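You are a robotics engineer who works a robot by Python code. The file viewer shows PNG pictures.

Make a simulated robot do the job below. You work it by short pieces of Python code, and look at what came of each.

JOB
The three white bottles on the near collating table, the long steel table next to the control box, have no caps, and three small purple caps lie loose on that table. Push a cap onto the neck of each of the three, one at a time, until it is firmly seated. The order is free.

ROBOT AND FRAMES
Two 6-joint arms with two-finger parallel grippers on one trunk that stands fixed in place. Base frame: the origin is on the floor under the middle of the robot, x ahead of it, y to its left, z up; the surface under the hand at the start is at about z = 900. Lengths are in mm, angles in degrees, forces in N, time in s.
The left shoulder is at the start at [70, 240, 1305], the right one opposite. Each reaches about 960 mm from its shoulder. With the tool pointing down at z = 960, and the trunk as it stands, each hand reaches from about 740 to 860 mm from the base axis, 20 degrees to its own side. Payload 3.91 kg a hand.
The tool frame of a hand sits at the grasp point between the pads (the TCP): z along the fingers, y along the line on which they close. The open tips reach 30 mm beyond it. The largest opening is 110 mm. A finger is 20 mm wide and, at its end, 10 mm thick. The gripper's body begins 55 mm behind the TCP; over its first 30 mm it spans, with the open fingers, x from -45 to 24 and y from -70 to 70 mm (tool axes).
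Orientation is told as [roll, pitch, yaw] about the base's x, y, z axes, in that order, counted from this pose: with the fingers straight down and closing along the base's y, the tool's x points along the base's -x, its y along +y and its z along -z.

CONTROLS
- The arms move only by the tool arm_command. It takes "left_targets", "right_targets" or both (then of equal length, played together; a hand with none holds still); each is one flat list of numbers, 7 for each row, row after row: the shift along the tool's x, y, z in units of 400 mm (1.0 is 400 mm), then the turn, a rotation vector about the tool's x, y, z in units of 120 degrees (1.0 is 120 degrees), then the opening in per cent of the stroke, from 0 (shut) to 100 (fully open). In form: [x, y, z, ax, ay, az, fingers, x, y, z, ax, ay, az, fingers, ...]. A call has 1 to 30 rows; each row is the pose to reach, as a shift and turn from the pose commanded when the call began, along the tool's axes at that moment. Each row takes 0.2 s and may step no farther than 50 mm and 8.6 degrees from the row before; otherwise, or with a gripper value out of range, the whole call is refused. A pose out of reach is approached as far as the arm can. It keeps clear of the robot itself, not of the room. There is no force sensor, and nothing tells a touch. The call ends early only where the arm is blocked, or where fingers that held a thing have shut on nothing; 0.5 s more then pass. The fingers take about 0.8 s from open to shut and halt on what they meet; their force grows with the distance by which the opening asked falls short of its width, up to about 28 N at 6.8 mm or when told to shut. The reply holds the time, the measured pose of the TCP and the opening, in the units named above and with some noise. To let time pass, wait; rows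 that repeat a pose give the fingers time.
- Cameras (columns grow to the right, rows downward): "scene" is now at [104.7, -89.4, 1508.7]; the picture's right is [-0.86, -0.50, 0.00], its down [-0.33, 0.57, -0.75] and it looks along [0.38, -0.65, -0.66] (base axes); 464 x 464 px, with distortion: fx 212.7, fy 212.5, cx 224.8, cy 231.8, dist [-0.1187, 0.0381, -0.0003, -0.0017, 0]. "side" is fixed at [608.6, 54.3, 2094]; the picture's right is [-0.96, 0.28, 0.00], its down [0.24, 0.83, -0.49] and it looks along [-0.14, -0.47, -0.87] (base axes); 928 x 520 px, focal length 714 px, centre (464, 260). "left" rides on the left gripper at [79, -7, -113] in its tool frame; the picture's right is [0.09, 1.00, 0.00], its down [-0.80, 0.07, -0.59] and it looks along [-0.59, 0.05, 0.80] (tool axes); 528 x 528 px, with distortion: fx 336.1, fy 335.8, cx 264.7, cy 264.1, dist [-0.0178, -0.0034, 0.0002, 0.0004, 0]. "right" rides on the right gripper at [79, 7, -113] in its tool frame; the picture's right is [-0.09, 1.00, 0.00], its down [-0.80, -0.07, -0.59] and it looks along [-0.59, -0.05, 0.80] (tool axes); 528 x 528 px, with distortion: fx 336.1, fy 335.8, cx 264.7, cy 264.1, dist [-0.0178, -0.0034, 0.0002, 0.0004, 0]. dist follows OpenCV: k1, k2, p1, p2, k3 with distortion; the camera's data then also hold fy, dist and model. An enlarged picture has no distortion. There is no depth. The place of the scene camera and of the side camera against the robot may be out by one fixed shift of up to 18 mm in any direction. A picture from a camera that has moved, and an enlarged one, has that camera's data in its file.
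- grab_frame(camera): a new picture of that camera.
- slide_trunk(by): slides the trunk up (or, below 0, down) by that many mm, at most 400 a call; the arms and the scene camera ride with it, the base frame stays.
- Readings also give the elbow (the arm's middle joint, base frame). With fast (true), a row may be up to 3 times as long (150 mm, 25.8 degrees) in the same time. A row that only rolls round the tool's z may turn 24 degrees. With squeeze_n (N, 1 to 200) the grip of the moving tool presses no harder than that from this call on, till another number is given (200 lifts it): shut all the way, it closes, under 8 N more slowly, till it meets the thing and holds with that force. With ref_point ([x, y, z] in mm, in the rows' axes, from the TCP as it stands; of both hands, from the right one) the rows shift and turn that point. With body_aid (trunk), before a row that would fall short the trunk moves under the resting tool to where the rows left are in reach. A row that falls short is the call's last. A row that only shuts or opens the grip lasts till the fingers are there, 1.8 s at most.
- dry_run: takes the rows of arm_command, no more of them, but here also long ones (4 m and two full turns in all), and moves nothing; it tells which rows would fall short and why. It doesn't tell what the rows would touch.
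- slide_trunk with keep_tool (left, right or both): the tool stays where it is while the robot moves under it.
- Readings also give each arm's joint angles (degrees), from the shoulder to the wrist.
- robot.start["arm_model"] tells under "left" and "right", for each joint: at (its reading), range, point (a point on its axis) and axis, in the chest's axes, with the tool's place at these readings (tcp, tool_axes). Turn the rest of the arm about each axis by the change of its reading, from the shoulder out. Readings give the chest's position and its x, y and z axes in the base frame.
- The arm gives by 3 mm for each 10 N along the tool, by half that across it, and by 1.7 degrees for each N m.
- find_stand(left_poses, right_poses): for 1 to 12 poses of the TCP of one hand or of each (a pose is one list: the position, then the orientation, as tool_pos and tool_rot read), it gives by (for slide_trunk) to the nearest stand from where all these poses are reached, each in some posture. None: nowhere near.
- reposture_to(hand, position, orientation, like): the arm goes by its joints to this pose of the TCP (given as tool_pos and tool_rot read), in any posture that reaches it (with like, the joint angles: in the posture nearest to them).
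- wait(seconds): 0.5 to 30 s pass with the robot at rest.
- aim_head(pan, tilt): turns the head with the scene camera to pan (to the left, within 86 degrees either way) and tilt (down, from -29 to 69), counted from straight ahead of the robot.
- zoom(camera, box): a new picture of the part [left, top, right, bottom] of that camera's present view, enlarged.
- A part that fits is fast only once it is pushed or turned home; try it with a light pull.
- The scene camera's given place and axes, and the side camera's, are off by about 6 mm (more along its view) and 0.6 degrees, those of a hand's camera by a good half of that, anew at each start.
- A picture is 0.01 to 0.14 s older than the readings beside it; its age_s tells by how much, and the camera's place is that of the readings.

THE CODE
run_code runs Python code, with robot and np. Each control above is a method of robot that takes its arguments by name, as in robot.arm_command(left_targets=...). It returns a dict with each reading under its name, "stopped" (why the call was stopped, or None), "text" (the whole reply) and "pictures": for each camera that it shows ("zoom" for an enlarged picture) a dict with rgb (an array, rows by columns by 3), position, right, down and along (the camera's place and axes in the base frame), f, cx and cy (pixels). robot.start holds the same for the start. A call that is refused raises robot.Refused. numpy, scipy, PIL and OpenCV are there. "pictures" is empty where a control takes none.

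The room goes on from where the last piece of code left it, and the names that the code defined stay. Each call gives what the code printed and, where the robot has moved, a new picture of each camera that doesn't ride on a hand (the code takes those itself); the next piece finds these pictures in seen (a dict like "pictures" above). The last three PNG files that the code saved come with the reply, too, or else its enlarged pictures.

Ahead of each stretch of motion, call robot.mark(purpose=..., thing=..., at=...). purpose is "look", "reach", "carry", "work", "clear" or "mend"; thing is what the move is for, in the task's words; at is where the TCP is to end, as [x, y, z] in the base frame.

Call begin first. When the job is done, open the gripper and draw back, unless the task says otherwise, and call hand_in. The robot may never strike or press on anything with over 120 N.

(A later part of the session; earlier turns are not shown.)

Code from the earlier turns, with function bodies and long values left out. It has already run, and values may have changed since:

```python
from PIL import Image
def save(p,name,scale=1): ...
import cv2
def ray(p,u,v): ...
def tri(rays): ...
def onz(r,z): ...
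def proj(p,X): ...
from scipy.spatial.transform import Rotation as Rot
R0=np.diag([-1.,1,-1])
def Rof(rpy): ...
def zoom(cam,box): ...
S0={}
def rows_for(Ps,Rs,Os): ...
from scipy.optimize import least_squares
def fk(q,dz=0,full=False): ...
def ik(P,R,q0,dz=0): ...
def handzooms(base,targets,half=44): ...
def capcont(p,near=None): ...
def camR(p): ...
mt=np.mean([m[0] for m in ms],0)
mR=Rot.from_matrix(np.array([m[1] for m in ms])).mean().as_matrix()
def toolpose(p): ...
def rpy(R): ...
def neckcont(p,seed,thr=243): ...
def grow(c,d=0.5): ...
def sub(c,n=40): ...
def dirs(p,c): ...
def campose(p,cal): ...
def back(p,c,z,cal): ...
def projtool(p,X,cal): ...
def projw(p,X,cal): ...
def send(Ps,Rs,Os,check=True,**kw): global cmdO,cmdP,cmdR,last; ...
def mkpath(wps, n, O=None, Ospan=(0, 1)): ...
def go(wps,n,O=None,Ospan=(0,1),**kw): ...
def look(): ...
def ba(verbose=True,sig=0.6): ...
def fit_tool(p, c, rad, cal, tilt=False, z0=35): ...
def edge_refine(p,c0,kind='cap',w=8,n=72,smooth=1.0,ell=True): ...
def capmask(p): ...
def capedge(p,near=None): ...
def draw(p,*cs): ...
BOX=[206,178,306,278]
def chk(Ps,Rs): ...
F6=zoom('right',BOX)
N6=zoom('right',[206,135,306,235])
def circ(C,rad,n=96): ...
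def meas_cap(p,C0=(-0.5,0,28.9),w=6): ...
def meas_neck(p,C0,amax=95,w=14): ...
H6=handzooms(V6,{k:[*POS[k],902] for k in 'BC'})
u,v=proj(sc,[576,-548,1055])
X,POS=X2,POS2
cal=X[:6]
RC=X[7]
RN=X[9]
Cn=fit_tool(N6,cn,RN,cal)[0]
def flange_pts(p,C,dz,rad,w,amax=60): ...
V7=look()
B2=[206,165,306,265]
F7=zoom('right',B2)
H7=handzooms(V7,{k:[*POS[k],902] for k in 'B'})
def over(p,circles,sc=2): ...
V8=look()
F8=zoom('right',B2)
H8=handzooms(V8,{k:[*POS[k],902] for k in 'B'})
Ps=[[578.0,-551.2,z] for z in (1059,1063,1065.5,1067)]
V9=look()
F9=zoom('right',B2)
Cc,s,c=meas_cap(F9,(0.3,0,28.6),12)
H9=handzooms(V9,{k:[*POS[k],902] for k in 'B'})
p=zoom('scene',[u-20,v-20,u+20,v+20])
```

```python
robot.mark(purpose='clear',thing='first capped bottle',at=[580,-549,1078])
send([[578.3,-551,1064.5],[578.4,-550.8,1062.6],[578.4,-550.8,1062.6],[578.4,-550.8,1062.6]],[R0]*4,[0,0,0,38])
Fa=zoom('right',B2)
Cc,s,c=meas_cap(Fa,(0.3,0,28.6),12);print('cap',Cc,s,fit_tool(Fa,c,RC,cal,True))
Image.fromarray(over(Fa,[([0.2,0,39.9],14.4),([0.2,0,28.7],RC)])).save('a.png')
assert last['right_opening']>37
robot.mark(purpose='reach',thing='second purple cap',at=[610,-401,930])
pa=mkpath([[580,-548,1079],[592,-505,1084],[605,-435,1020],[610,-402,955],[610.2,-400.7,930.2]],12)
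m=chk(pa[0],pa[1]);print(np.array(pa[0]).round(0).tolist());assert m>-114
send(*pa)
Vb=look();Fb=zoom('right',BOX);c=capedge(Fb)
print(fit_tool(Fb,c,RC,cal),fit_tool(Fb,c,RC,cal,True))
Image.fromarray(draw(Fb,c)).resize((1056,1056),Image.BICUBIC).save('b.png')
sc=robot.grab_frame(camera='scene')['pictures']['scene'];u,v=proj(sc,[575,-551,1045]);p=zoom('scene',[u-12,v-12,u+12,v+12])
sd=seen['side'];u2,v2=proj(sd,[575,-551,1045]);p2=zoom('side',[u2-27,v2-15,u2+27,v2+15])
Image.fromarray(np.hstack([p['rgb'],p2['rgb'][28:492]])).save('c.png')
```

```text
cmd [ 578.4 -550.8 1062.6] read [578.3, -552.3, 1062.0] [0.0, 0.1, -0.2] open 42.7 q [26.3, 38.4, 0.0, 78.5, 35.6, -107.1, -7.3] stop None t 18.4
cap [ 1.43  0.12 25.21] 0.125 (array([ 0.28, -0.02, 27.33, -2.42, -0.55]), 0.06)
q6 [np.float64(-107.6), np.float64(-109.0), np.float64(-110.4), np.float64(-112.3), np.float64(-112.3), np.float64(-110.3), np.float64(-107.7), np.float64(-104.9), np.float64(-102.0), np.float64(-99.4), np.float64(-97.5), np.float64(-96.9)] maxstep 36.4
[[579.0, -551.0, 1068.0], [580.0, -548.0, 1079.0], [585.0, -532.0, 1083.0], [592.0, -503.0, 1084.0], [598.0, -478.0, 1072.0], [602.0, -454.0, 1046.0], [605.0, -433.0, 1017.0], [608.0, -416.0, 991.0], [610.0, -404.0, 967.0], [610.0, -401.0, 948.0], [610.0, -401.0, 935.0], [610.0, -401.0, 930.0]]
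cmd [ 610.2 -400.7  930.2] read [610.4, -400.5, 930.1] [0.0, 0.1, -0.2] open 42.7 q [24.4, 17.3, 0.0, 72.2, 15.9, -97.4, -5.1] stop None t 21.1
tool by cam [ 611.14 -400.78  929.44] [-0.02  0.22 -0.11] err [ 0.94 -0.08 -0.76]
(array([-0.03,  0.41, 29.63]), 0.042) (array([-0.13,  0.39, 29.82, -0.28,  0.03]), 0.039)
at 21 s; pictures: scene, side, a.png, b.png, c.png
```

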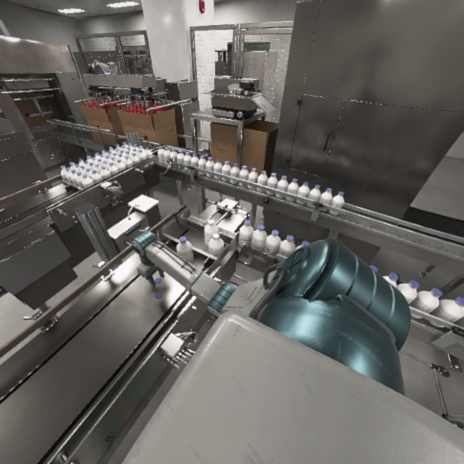

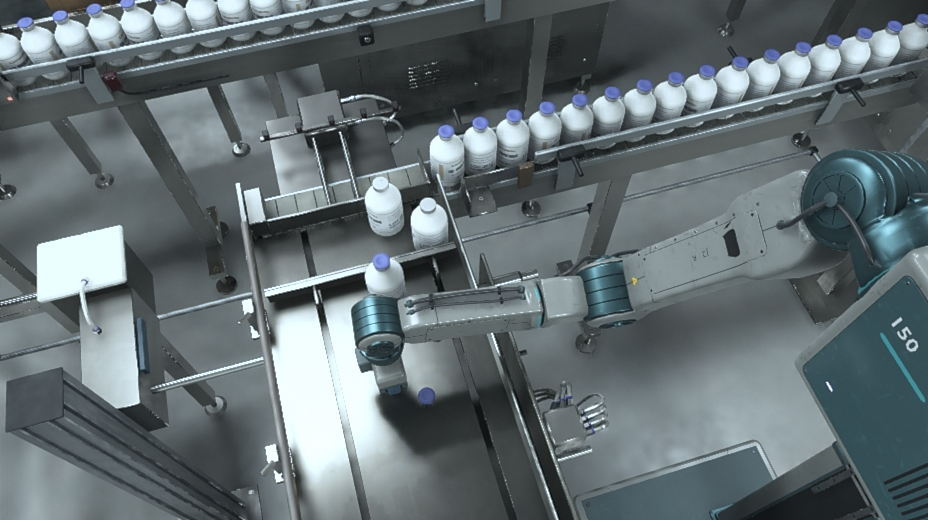

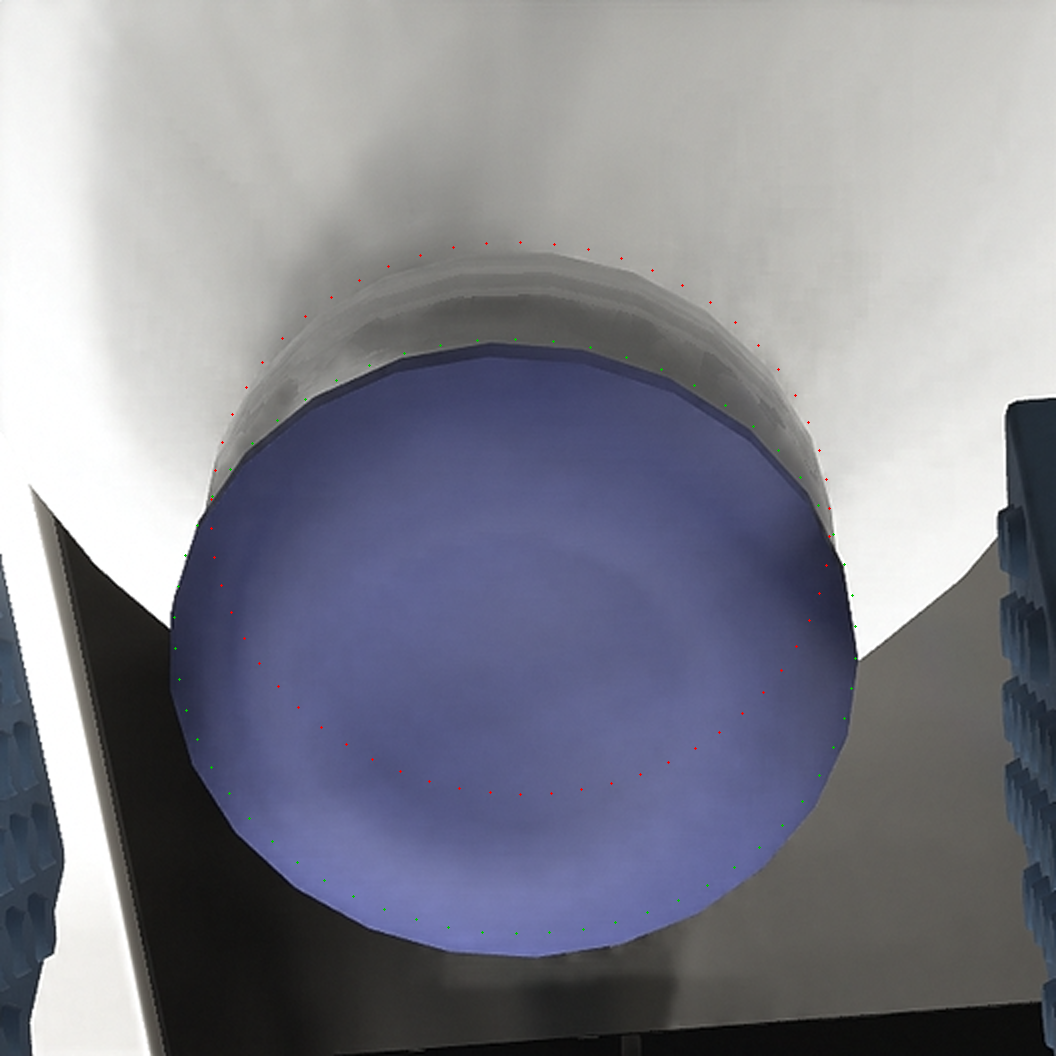

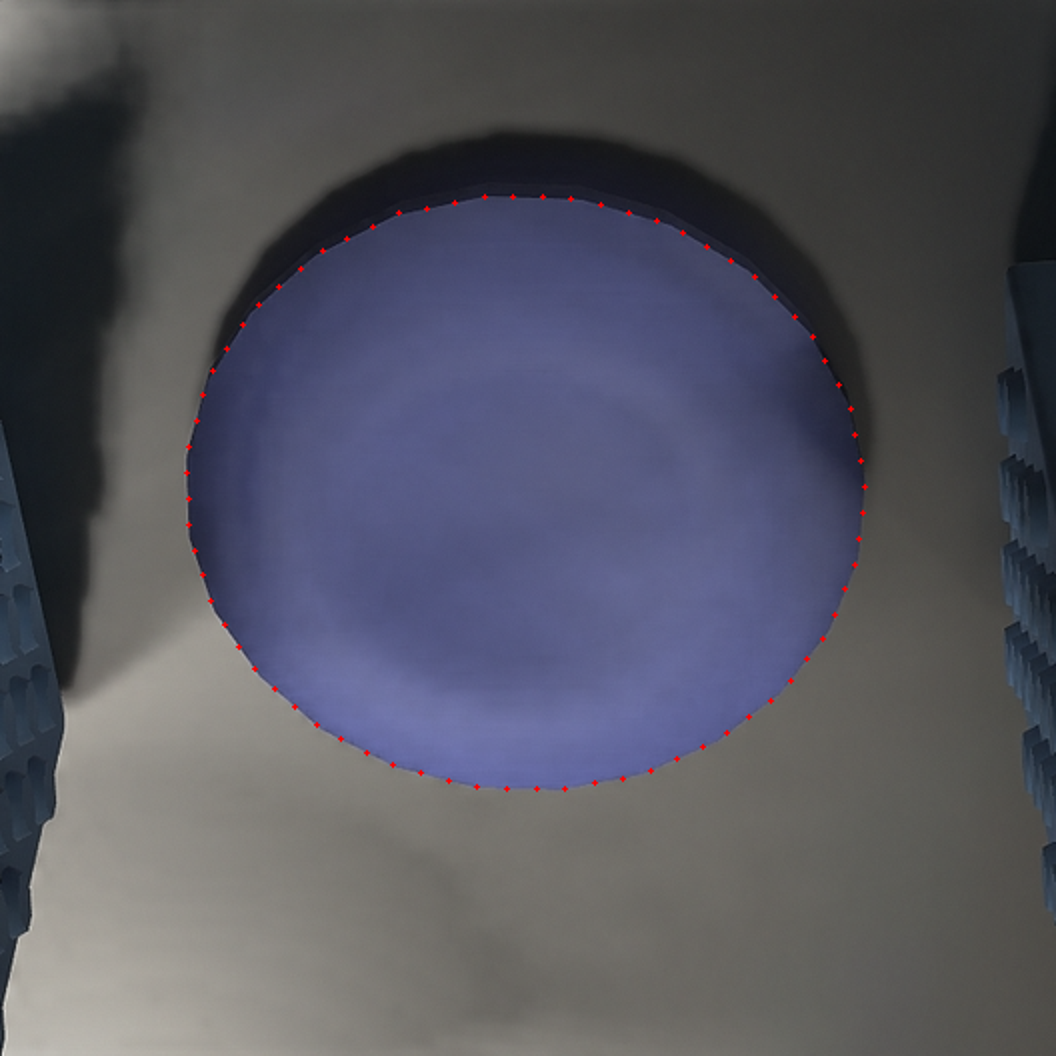

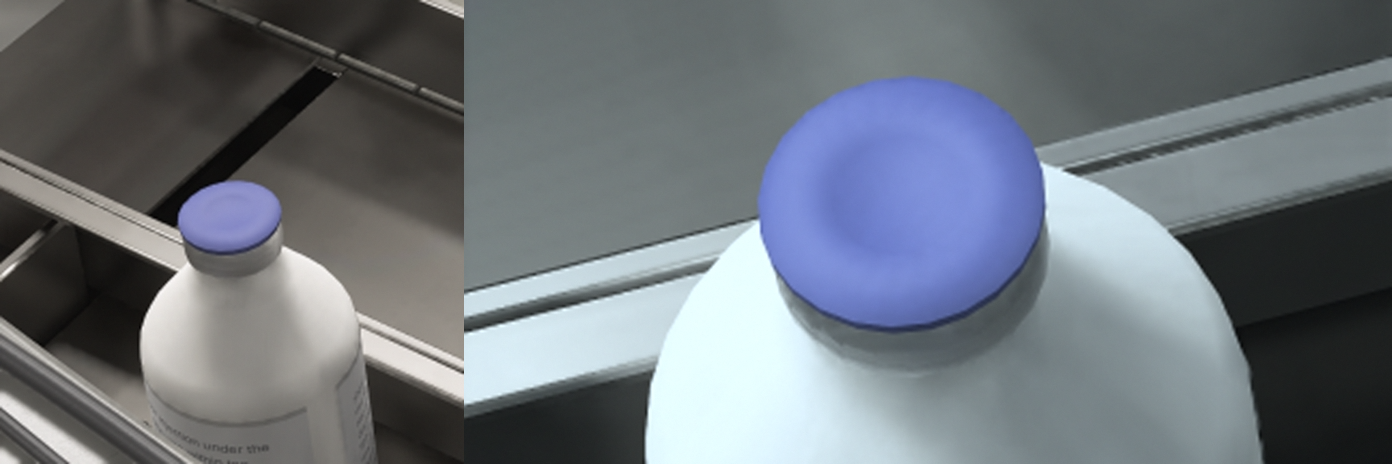

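```python
send([[610.2,-400.4,929.5]]*2,[R0]*2,[38,0],check=False,squeeze_n=15)
Fc=zoom('right',BOX);Cc,s,c=meas_cap(Fc,(0,0,29),8);print('cap',Cc,s,fit_tool(Fc,c,RC,cal,True))
Image.fromarray(draw(Fc,c)).save('a.png')
# neck centres in the side camera
cen={'1':(314+227/1.5,110+228/1.5),'2':(314+(675-450)/1.5,110+229/1.5),'3':(314+(1128-900)/1.5,110+226/1.5)}
ims=[];SW={}
for k in '123':
    p=S0['side',k];C=onz(ray(p,*cen[k]),1045)
    c=proj(p,circ(C,RN,48)[0]);c=edge_refine(p,c,'abs',3,ell=False)
    W=np.array([onz(ray(p,*q),1045) for q in c])
    s=least_squares(lambda x:np.linalg.norm(W[:,:2]-x[:2],axis=1)-x[2],np.r_[C[:2],14],loss='soft_l1',f_scale=0.1)
    SW[k]=s.x[:2];print(k,s.x,POS.get(k,np.zeros(2))-s.x[:2]);ims.append(draw(p,c)[160:360,364:564])
Image.fromarray(np.hstack(ims)).resize((1200,400),Image.BICUBIC).save('b.png')
```

```text
cmd [ 610.2 -400.4  929.5] read [610.3, -400.2, 929.7] [0.0, 0.2, -0.2] open 29.2 q [24.5, 17.3, 0.0, 72.2, 15.8, -97.4, -5.1] stop None t 22.3
cap [ 0.15 -0.1  28.39] 0.065 (array([-0.05, -0.11, 28.75, -0.36, -0.72]), 0.046)
1 [ 575.88 -551.82   13.96] [2.65 0.98]
2 [ 471.67 -644.01   14.06] [2.73 1.82]
3 [ 542.17 -712.63   13.91] [-542.17  712.63]
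at 22 s; pictures: scene, side, a.png, b.png
```

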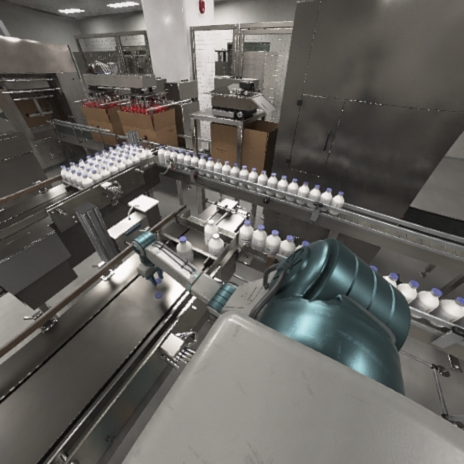

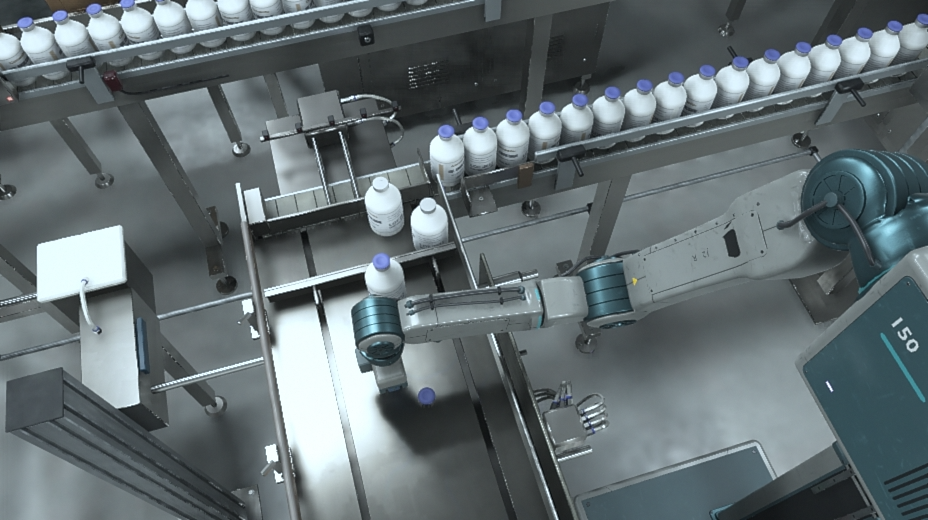

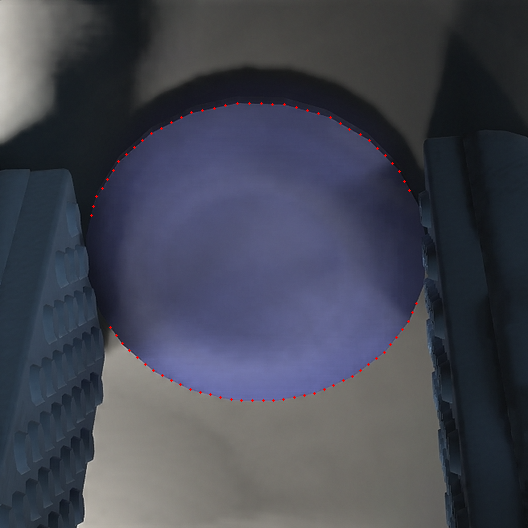

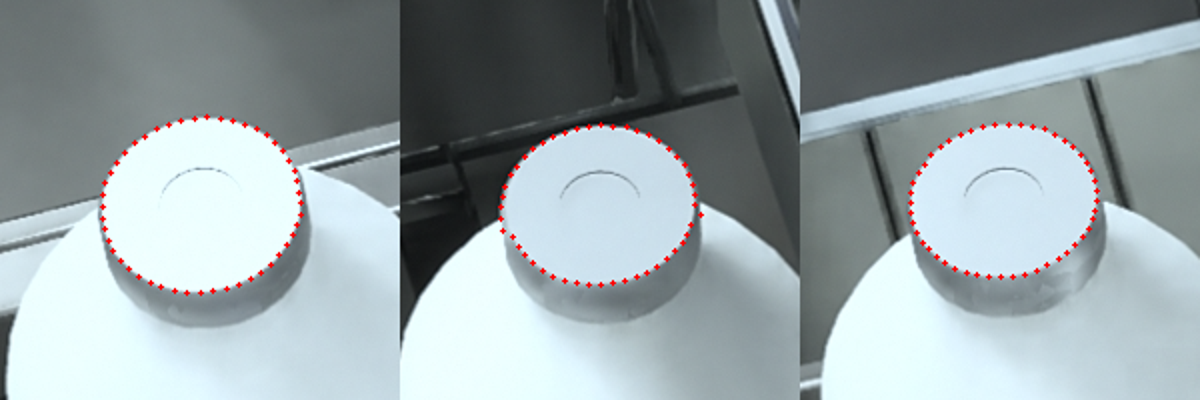

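```python
pa=mkpath([[610,-402,965],[606,-440,1040],[594,-505,1088],[572,-600,1100],[544.5,-710.9,1088]],14)
m=chk(pa[0],pa[1]);print(np.array(pa[0]).round(0).tolist());assert m>-114
robot.mark(purpose='carry',thing='second purple cap to the far bottle neck',at=[544.5,-711,1063])
send(*pa)
B3=[206,135,306,235]
def hovermeas():
    V=look();F=zoom('right',BOX);N=zoom('right',B3)
    Cc,s,c=meas_cap(F,(0,0,28.8));print('cap',Cc,s,fit_tool(F,c,RC,cal,True))
    Cn,s,cn=meas_neck(N,[0,-0.3,55],w=16);print('neck',Cn,s,fit_tool(N,cn,RN,cal,True))
    Image.fromarray(np.hstack([draw(F,c),draw(N,cn)])).resize((1584,792),Image.BICUBIC).save('b.png');save(V,'a.png',1.5)
    return V,F,N,Cc,Cn
Vd,Fd,Nd,Cc,Cn=hovermeas()
```

```text
q6 [np.float64(-97.6), np.float64(-99.8), np.float64(-103.0), np.float64(-106.8), np.float64(-110.0), np.float64(-112.4), np.float64(-112.4), np.float64(-110.6), np.float64(-108.1), np.float64(-105.6), np.float64(-103.3), np.float64(-101.5), np.float64(-100.3), np.float64(-99.9)] maxstep 45.8
[[610.0, -400.0, 935.0], [610.0, -401.0, 950.0], [610.0, -403.0, 974.0], [609.0, -416.0, 1005.0], [606.0, -439.0, 1038.0], [601.0, -470.0, 1070.0], [593.0, -510.0, 1089.0], [583.0, -554.0, 1097.0], [573.0, -598.0, 1100.0], [563.0, -636.0, 1099.0], [556.0, -667.0, 1096.0], [550.0, -691.0, 1092.0], [546.0, -706.0, 1089.0], [544.0, -711.0, 1088.0]]
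cmd [ 544.5 -710.9 1088. ] read [543.6, -709.5, 1089.0] [0.0, 0.2, -0.1] open 29.2 q [30.3, 51.1, 0.0, 60.9, 43.0, -100.3, -22.5] stop None t 26.3
tool by cam [ 546.19 -710.17 1087.43] [-0.03  0.3  -0.01] err [ 1.69  0.73 -0.57]
cap [ 1.23  0.06 26.86] 0.14 (array([ 0.22, -0.04, 28.74, -2.13, -1.27]), 0.076)
neck [ 0.65  0.56 56.34] 0.069 (array([ 0.64,  0.56, 56.32, -0.27, -0.16]), 0.069)
at 26 s; pictures: scene, side, b.png, a.png
```

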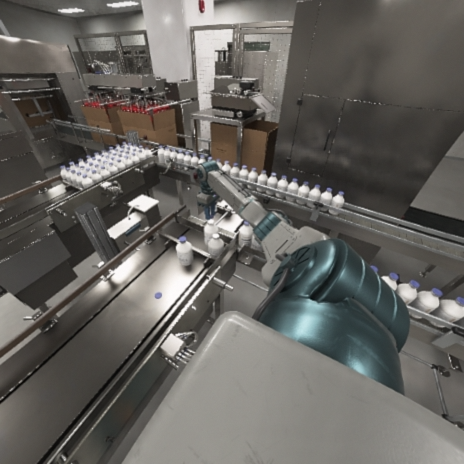

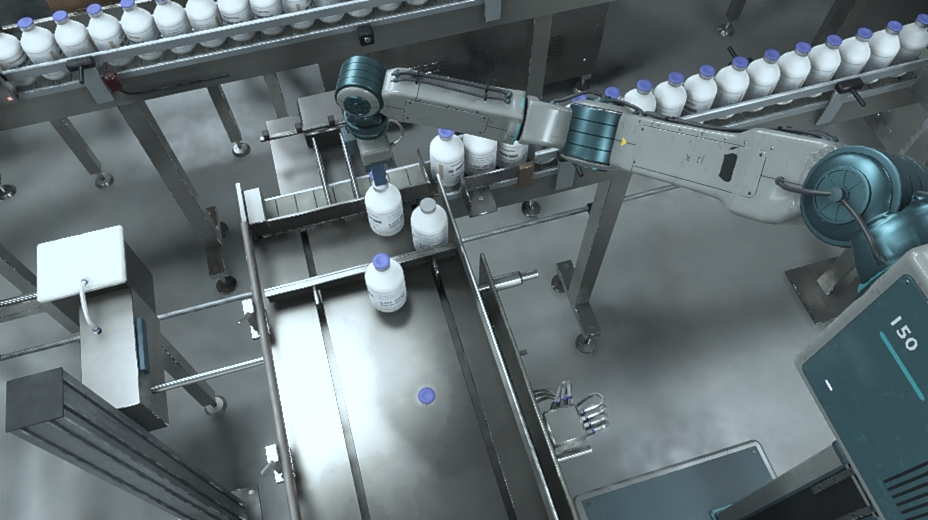

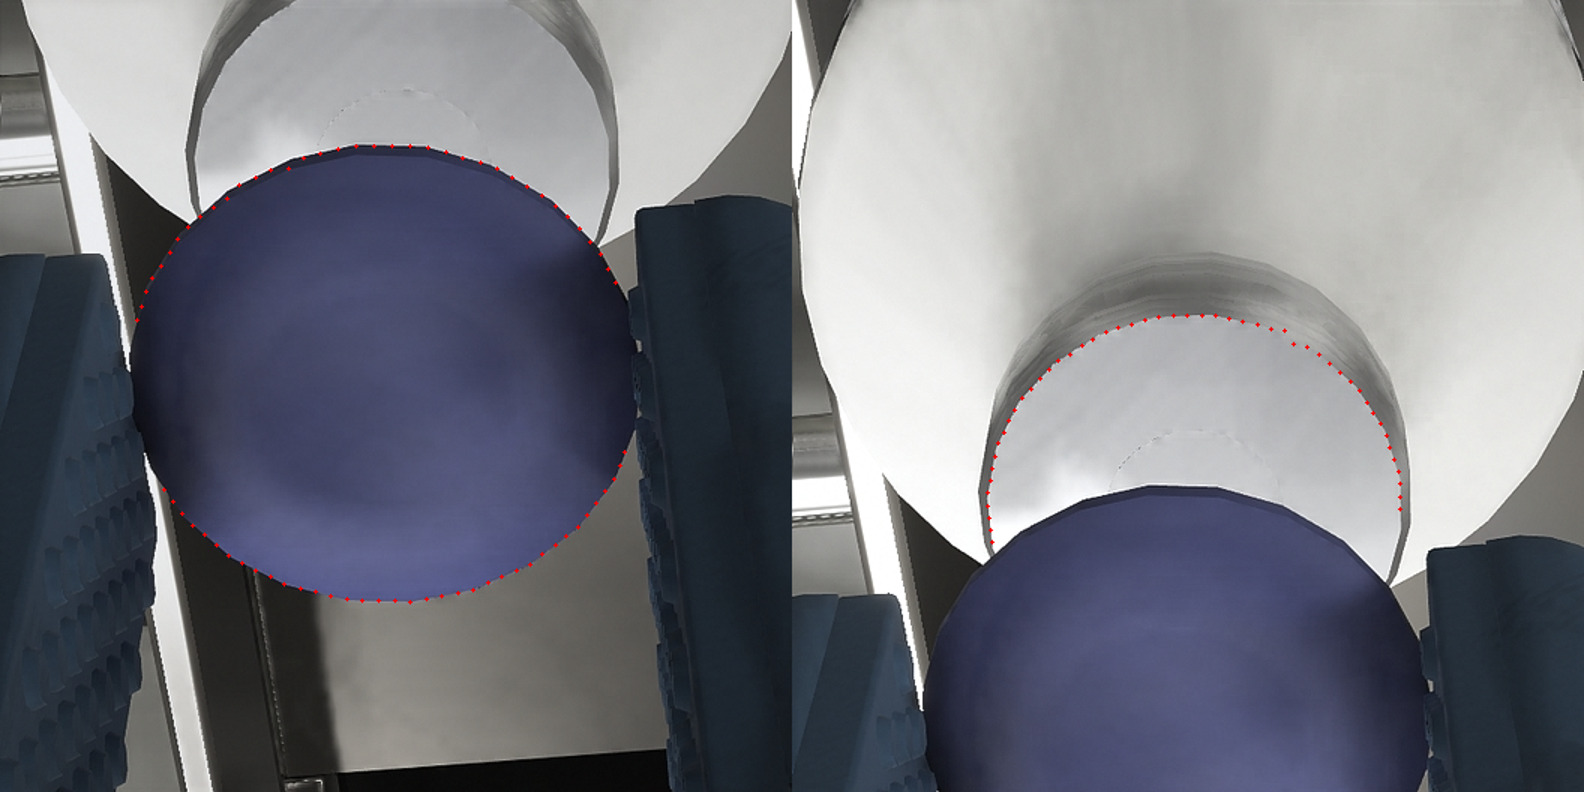

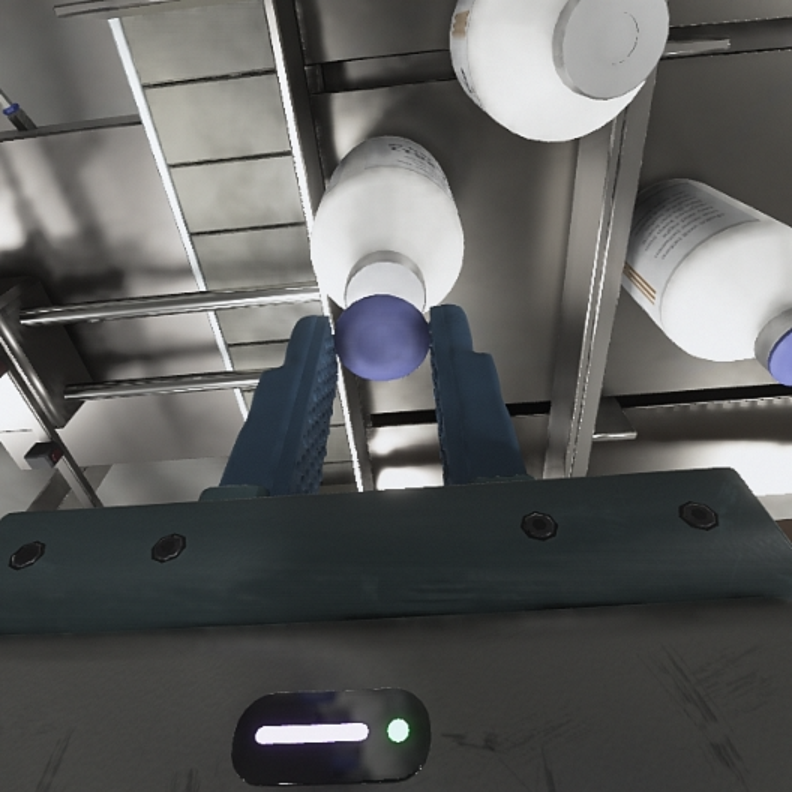

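```python
T=[543.9,-710.0]
go([T+[1075],T+[1063.5]],4)
def closemeas(Cn):
    V=look();F=zoom('right',B2)
    Cc,s,c=meas_cap(F,(0.1,0,28.5),8);print('cap',Cc,s,fit_tool(F,c,RC,cal,True))
    Image.fromarray(over(F,[(np.array(Cn)+[0,0,9.9],14.4),([0.1,0,28.4],RC)])).save('b.png')
    sc=robot.grab_frame(camera='scene')['pictures']['scene'];u,v=proj(sc,[T[0]-2,T[1]+2,1050]);save(zoom('scene',[u-20,v-20,u+20,v+20]),'c.png',2)
    return F
Fe=closemeas([0.1,0,32.5])
```

```text
cmd [ 543.9 -710.  1063.5] read [543.9, -709.1, 1063.9] [0.0, 0.2, -0.2] open 29.2 q [29.4, 50.0, 0.0, 59.1, 42.3, -97.7, -23.2] stop None t 27.4
tool by cam [ 544.9  -709.92 1063.13] [ 0.07  0.29 -0.05] err [ 1.    0.08 -0.37]
cap [ 1.34  0.05 26.72] 0.13 (array([ 0.23, -0.07, 28.79, -2.33, -1.03]), 0.061)
at 27 s; pictures: scene, side, b.png, c.png
```

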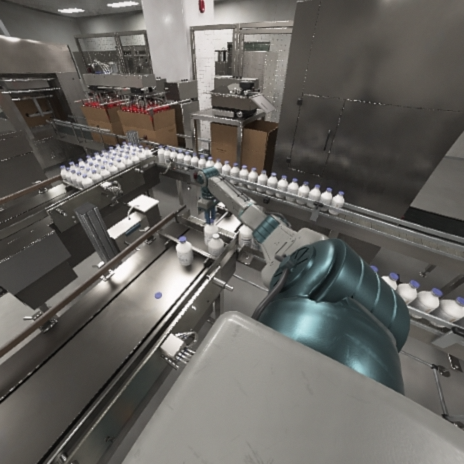

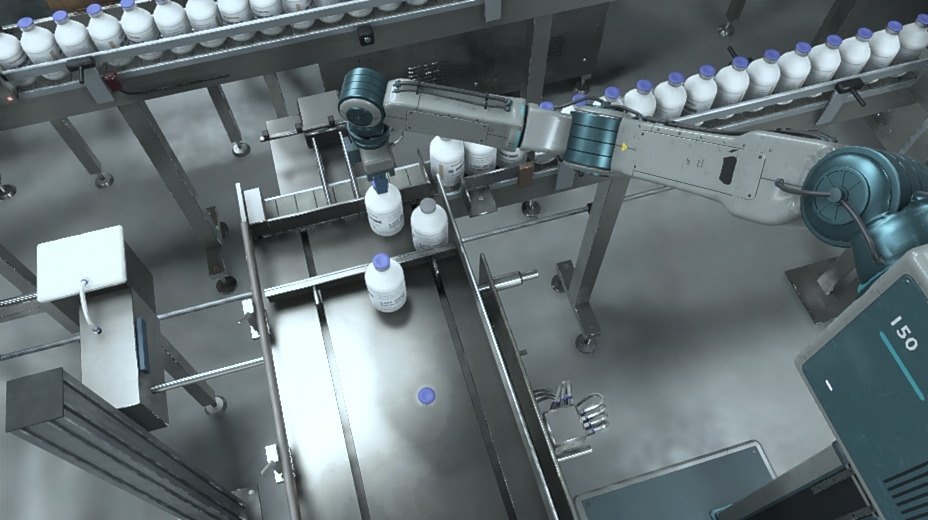

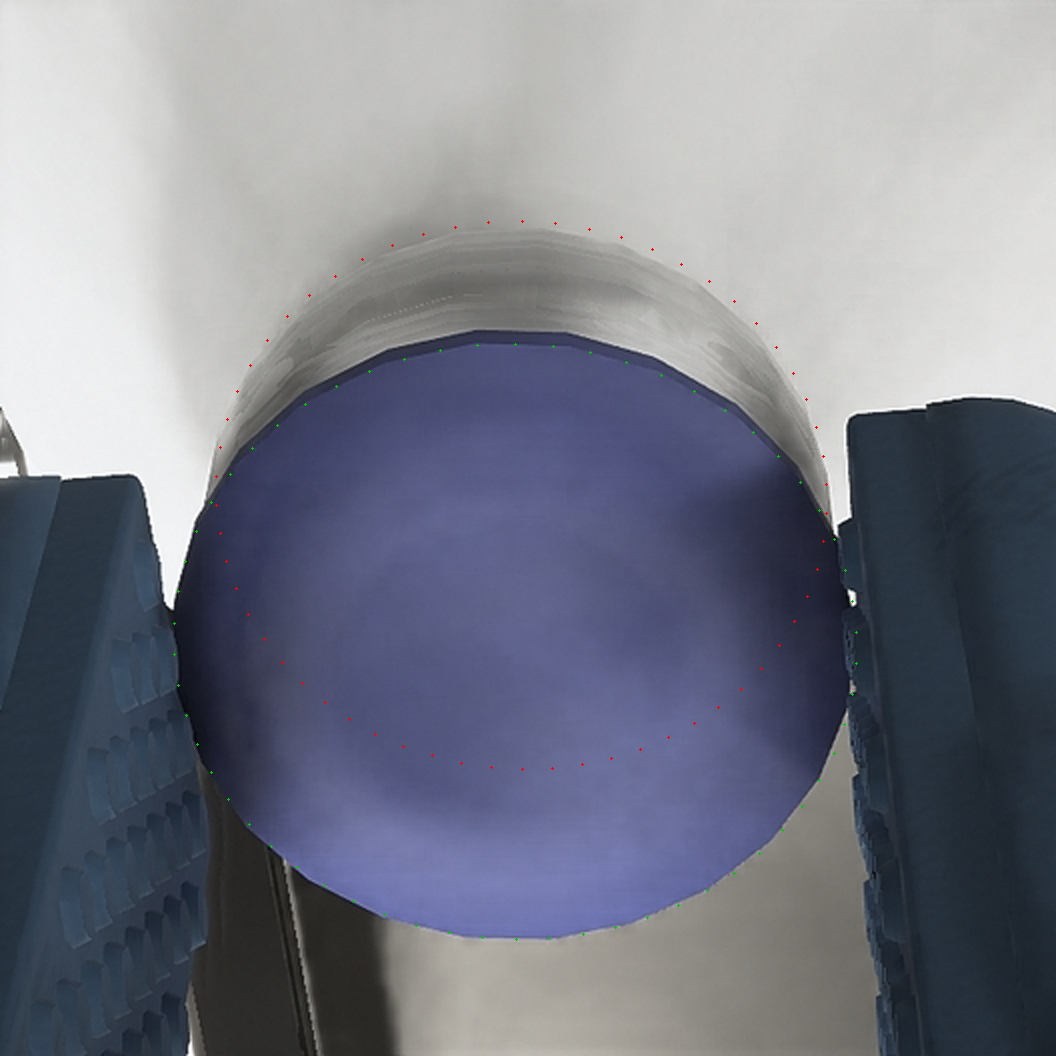

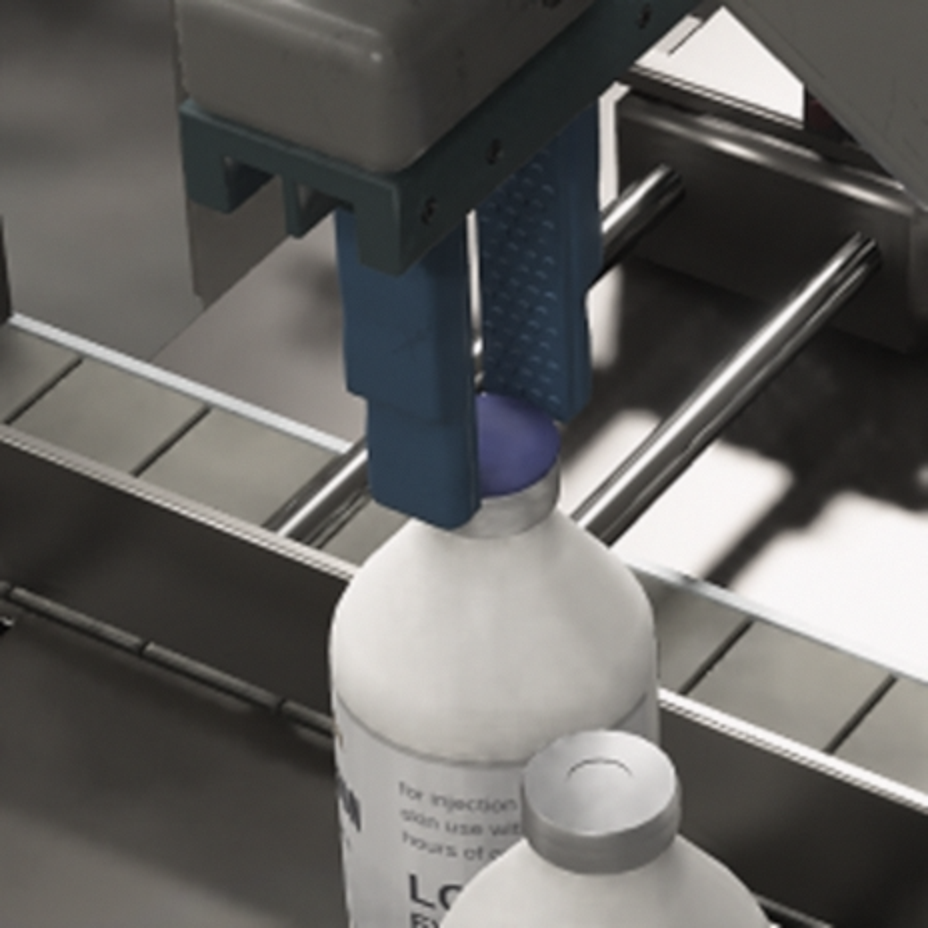

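```python
def press_and_pull(name,T,zc):
    robot.mark(purpose='work',thing=f'press {name} cap onto the bottle neck',at=[T[0],T[1],zc])
    send([T+[zc+d] for d in (0,-2,-4.5,-7,-8.5,-8.5)],[R0]*6,[0]*6)
    look();Fp=zoom('right',B2)
    sc=robot.grab_frame(camera='scene')['pictures']['scene'];u,v=proj(sc,[T[0]-2,T[1]+2,1030]);bx=[u-22,v-22,u+22,v+22];s1=zoom('scene',bx)
    robot.mark(purpose='work',thing=f'check {name} cap with a light pull',at=[T[0],T[1],zc+4.5])
    send([T+[zc+d] for d in (-4,0.5,3,4.5)],[R0]*4,[0]*4)
    look();Fq=zoom('right',B2);s2=zoom('scene',bx)
    cs=[([0.2,0,39.9],14.4),([0.1,0,28.4],RC)]
    Image.fromarray(np.hstack([over(Fp,cs),over(Fq,cs)])).resize((1584,792),Image.LANCZOS).save('a.png')
    Image.fromarray(np.hstack([s1['rgb'],s2['rgb']])).resize((1392,696),Image.BICUBIC).save('b.png')
    return Fp,Fq
Fp,Fq=press_and_pull('second',T,1062.0)
```

```text
cmd [ 543.9 -710.  1053.5] read [543.6, -708.6, 1063.6] [-0.7, -0.1, -0.2] open 29.2 q [29.5, 49.7, 0.0, 58.6, 41.6, -97.0, -23.5] stop None t 28.7
tool by cam [ 544.86 -710.08 1063.31] [-0.61  0.02  0.02] err [ 0.96 -0.08  9.81]
cmd [ 543.9 -710.  1066.5] read [544.0, -708.4, 1067.9] [0.0, 0.2, -0.3] open 29.2 q [29.4, 50.1, 0.0, 59.4, 42.4, -98.0, -23.1] stop None t 30.0
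tool by cam [ 544.98 -709.56 1066.83] [ 0.02  0.3  -0.15] err [1.08 0.44 0.33]
at 30 s; pictures: scene, side, a.png, b.png
```

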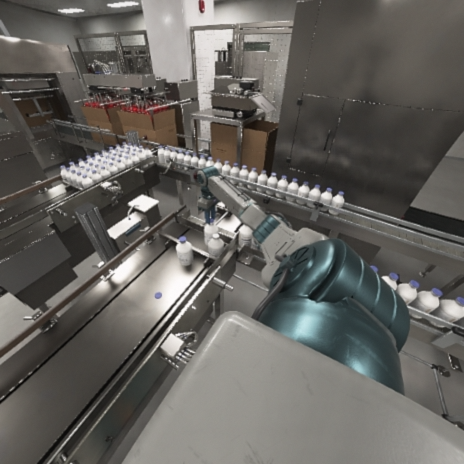

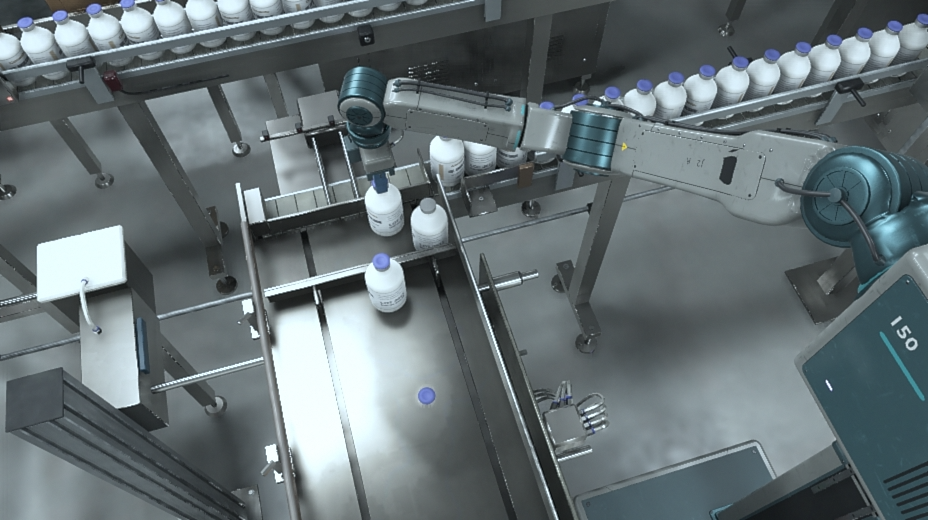

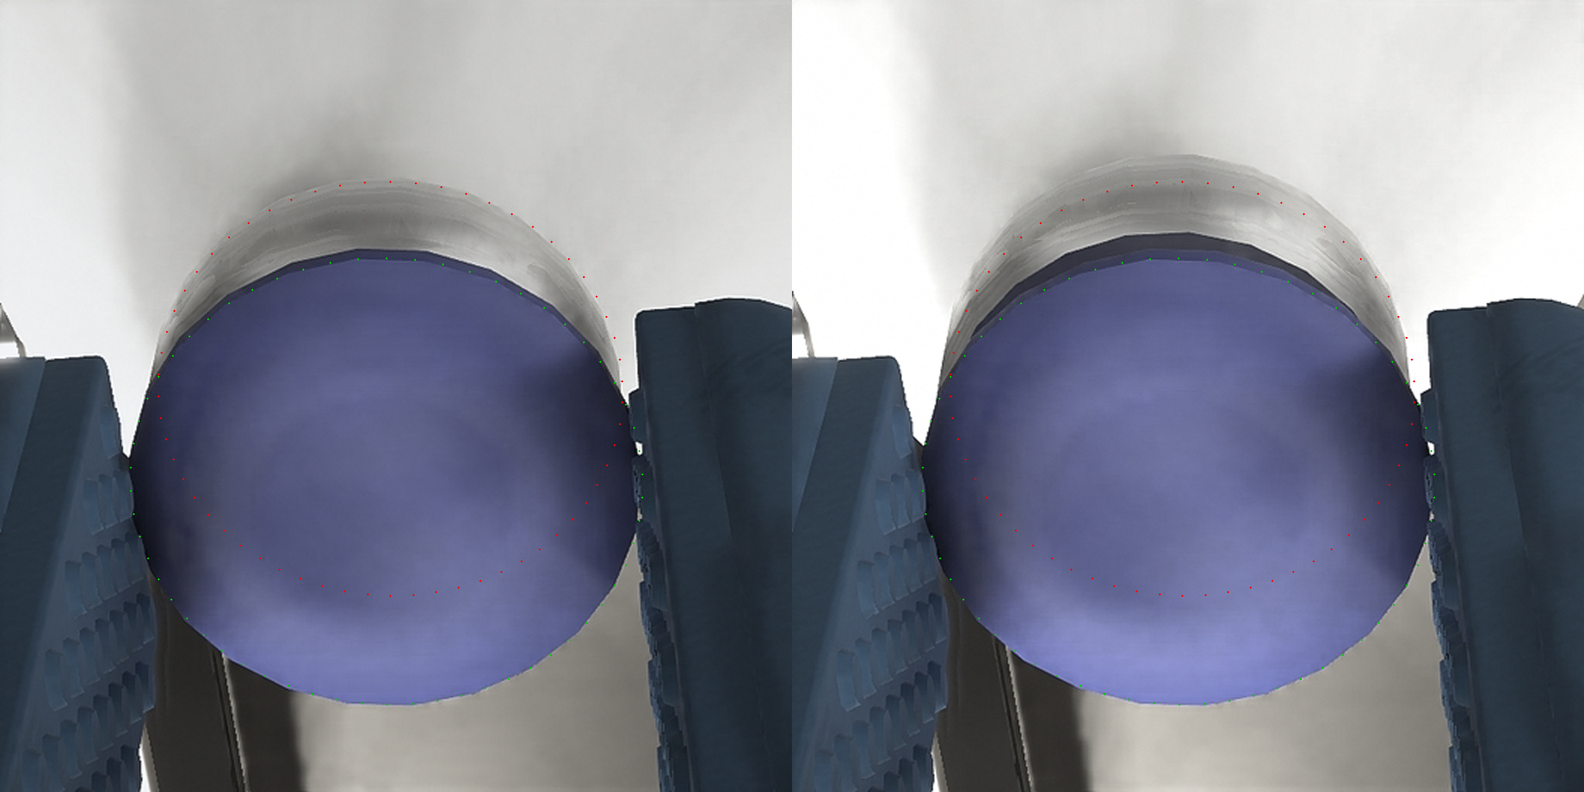

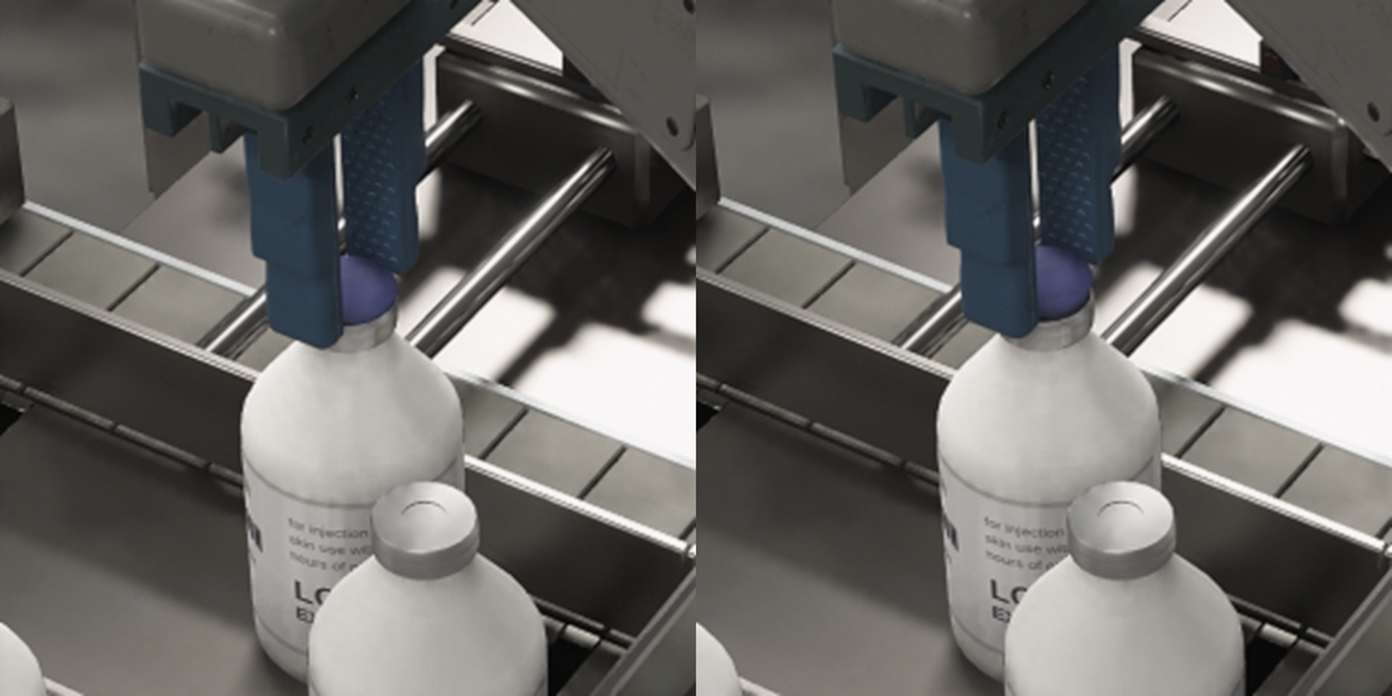

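```python
T=[543.9,-710.4]
robot.mark(purpose='mend',thing='lift the second cap clear of the neck',at=[T[0],T[1],1084])
go([T+[1084,0.4,0,0]],3)
V=look();F=zoom('right',BOX);N=zoom('right',B3)
def meas_cap2(p,C0=(0.1,0,28.4)):
    # outer silhouette: lower edge of the side on the near half, top edge on the far half
    W,a=circ(C0,RC,192);W[abs(a)<90,2]+=1.3
    c=edge_refine(p,projtool(p,W,cal),'abs',4,ell=False);c2=edge_refine(p,projtool(p,W,cal),'cap',4,ell=False)
    c[abs(a)>90]=c2[abs(a)>90]
    ok=(abs(a)<52)|(abs(a)>112);c=c[ok];dz=np.where(abs(a[ok])<90,1.3,0)
    R=mR@Rot.from_rotvec(cal[:3],degrees=True).as_matrix();o=mt+cal[3:6];d=dirs(p,c)@R.T
    best=None
    for ph in np.arange(0,15,3):
        def f(x):
            Wp=o+d*((x[2]+dz-o[2])/d[:,2])[:,None]-x[:3]
            an=(np.degrees(np.arctan2(Wp[:,1],Wp[:,0]))-x[3])%15-7.5
            return np.linalg.norm(Wp[:,:2],axis=1)*np.cos(np.radians(an))-RC*0.99715
        s=least_squares(f,np.r_[C0,ph],loss='soft_l1',f_scale=0.03)
        if best is None or s.cost<best.cost: best=s
    return best.x,round(float(np.median(abs(best.fun))),3)
for nm,p in (('F6',F6),('F7',F7),('F8',F8),('F9',F9),('Fd',Fd),('Fe',Fe),('Fp',Fp),('now',F)): print(nm,meas_cap2(p))
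Cn,s,cn=meas_neck(N,[0,0,52],w=16);print('neck',Cn,s,fit_tool(N,cn,RN,cal,True))
Image.fromarray(np.hstack([F['rgb'],draw(N,cn)])).resize((1584,792),Image.BICUBIC).save('b.png')
```

```text
cmd [ 543.9 -710.4 1084. ] read [543.3, -709.0, 1083.6] [0.3, 0.0, -0.1] open 29.2 q [30.1, 51.0, 0.0, 60.6, 43.4, -99.6, -22.6] stop None t 31.1
tool by cam [ 545.15 -710.28 1083.31] [ 0.27 -0.08  0.06] err [ 1.25  0.12 -0.69]
F6 (array([ 0.4 , -0.04, 28.25,  1.93]), 0.042)
F7 (array([ 0.34, -0.05, 28.39,  1.81]), 0.035)
F8 (array([-0.1 , -0.08, 29.01, 17.12]), 0.013)
F9 (array([ 0.03, -0.1 , 28.81,  2.23]), 0.017)
Fd (array([ 0.1 , -0.16, 28.45, 14.39]), 0.033)
Fe (array([ 0.1 , -0.15, 28.45, 14.42]), 0.034)
Fp (array([-0.02, -0.14, 28.52, 14.86]), 0.017)
now (array([-0.07, -0.12, 28.56, -0.14]), 0.017)
neck [ 1.08 -0.12 50.93] 0.204 (array([ 1.25, -0.15, 51.87,  6.28,  0.15]), 0.17)
at 31 s; pictures: scene, side, b.png
```

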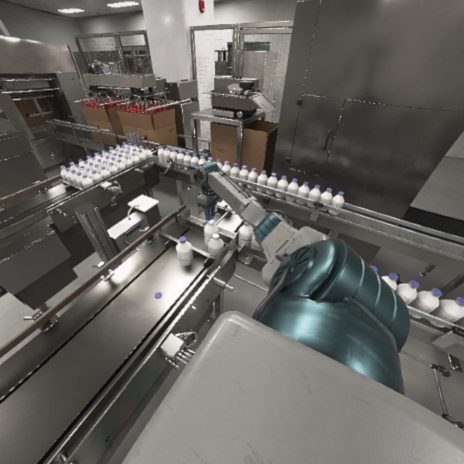

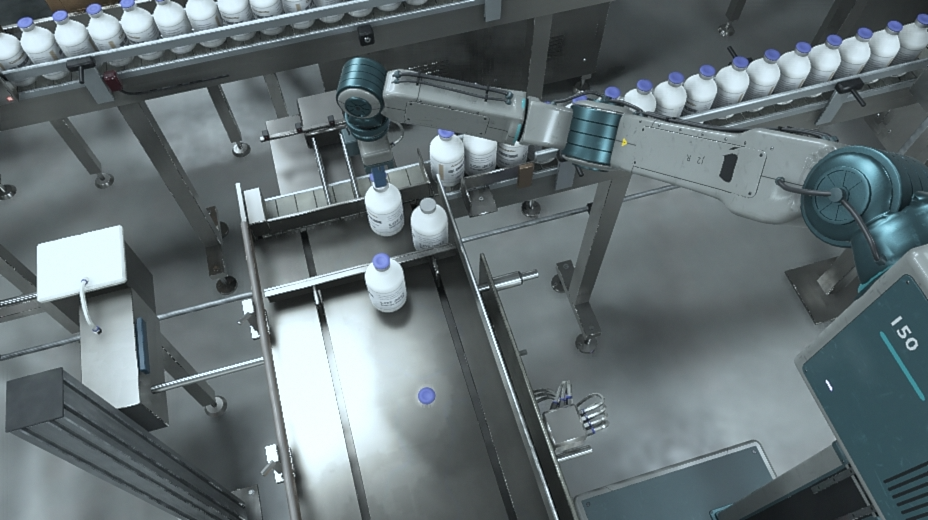

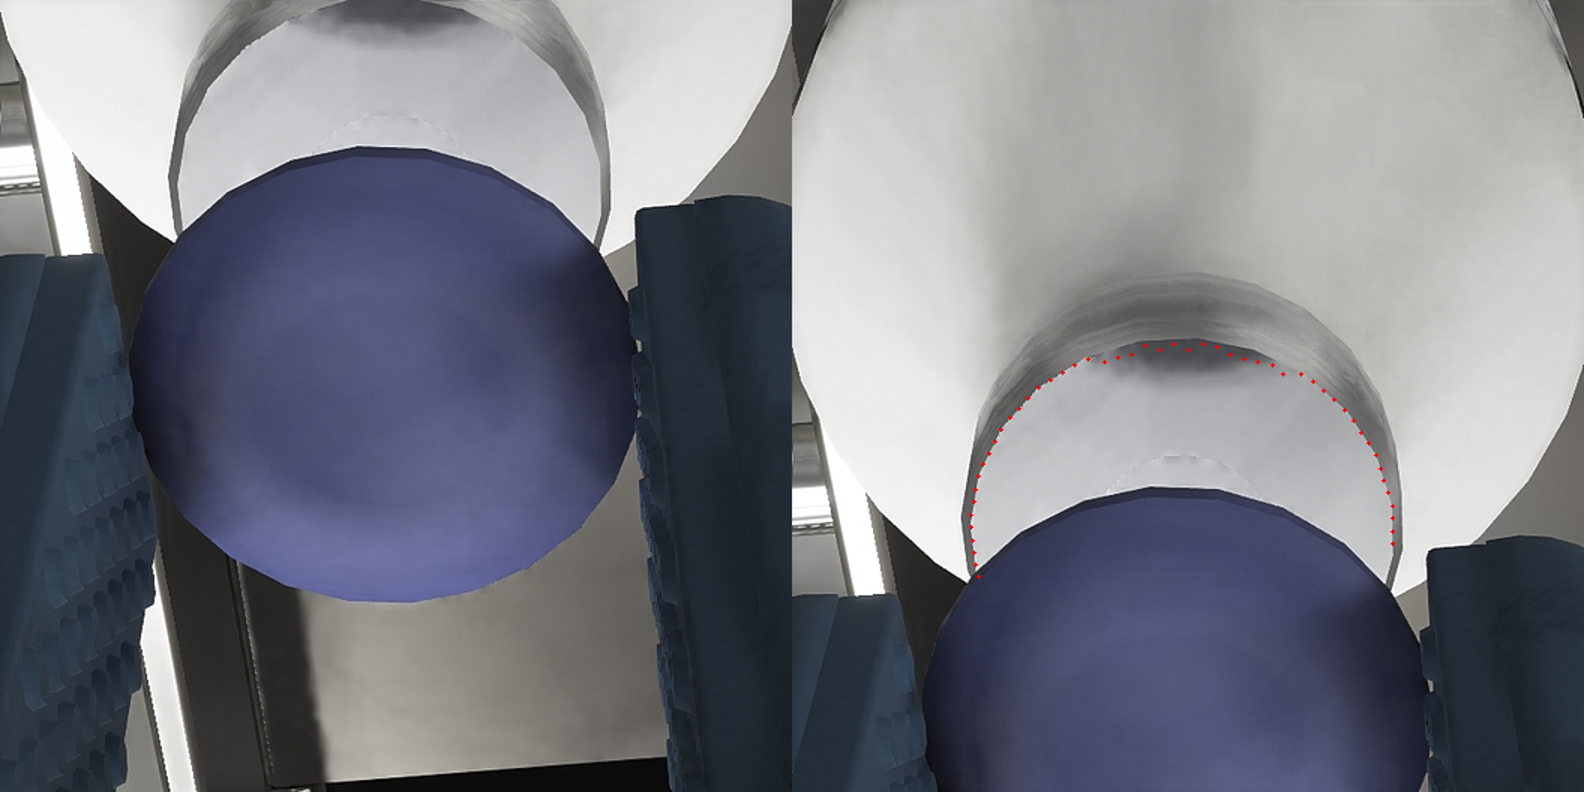

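```python
def polyfit(p,c,rad,C0,dz=0,fixz=None):
    R=mR@Rot.from_rotvec(cal[:3],degrees=True).as_matrix();o=mt+cal[3:6];d=dirs(p,c)@R.T
    best=None
    for ph in np.arange(0,15,3):
        def f(x):
            Wp=o+d*((x[2]+dz-o[2])/d[:,2])[:,None]-x[:3]
            an=(np.degrees(np.arctan2(Wp[:,1],Wp[:,0]))-x[3])%15-7.5
            e=np.linalg.norm(Wp[:,:2],axis=1)*np.cos(np.radians(an))-rad*0.99715
            return e
        s=least_squares(f,np.r_[C0[:3],ph],loss='cauchy',f_scale=0.05)
        if best is None or s.cost<best.cost: best=s
    return best.x,round(float(np.median(abs(best.fun))),3)
def meas_neck2(p,C0):
    C=np.array(C0[:3],float)
    for ww in (4,2.5,2):
        W,a=circ(C,RN,192);q=projtool(p,W,cal);c=edge_refine(p,q,'abs',ww,ell=False,smooth=0.7);c2=edge_refine(p,q,'neck',ww,ell=False,smooth=0.7)
        c[abs(a)>45]=c2[abs(a)>45];c=c[abs(a)<98];C,s=polyfit(p,c,RN,C)
    return C,s,c
for nm,p,C0 in(('N6',N6,[0,-1,54.9]),('Nd',Nd,[0.65,0.56,56.3]),('now',N,[0.6,-0.1,52.5])):
    C,s,c=meas_neck2(p,C0);print(nm,C,s)
Image.fromarray(draw(N,c)).resize((1056,1056),Image.BICUBIC).save('b.png')
```

```text
N6 [-0.06 -1.03 54.92 11.59] 0.009
Nd [ 0.69  0.57 56.26  9.91] 0.013
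now [ 0.98 -0.15 51.76 -5.19] 0.015
at 31 s; pictures: b.png
```

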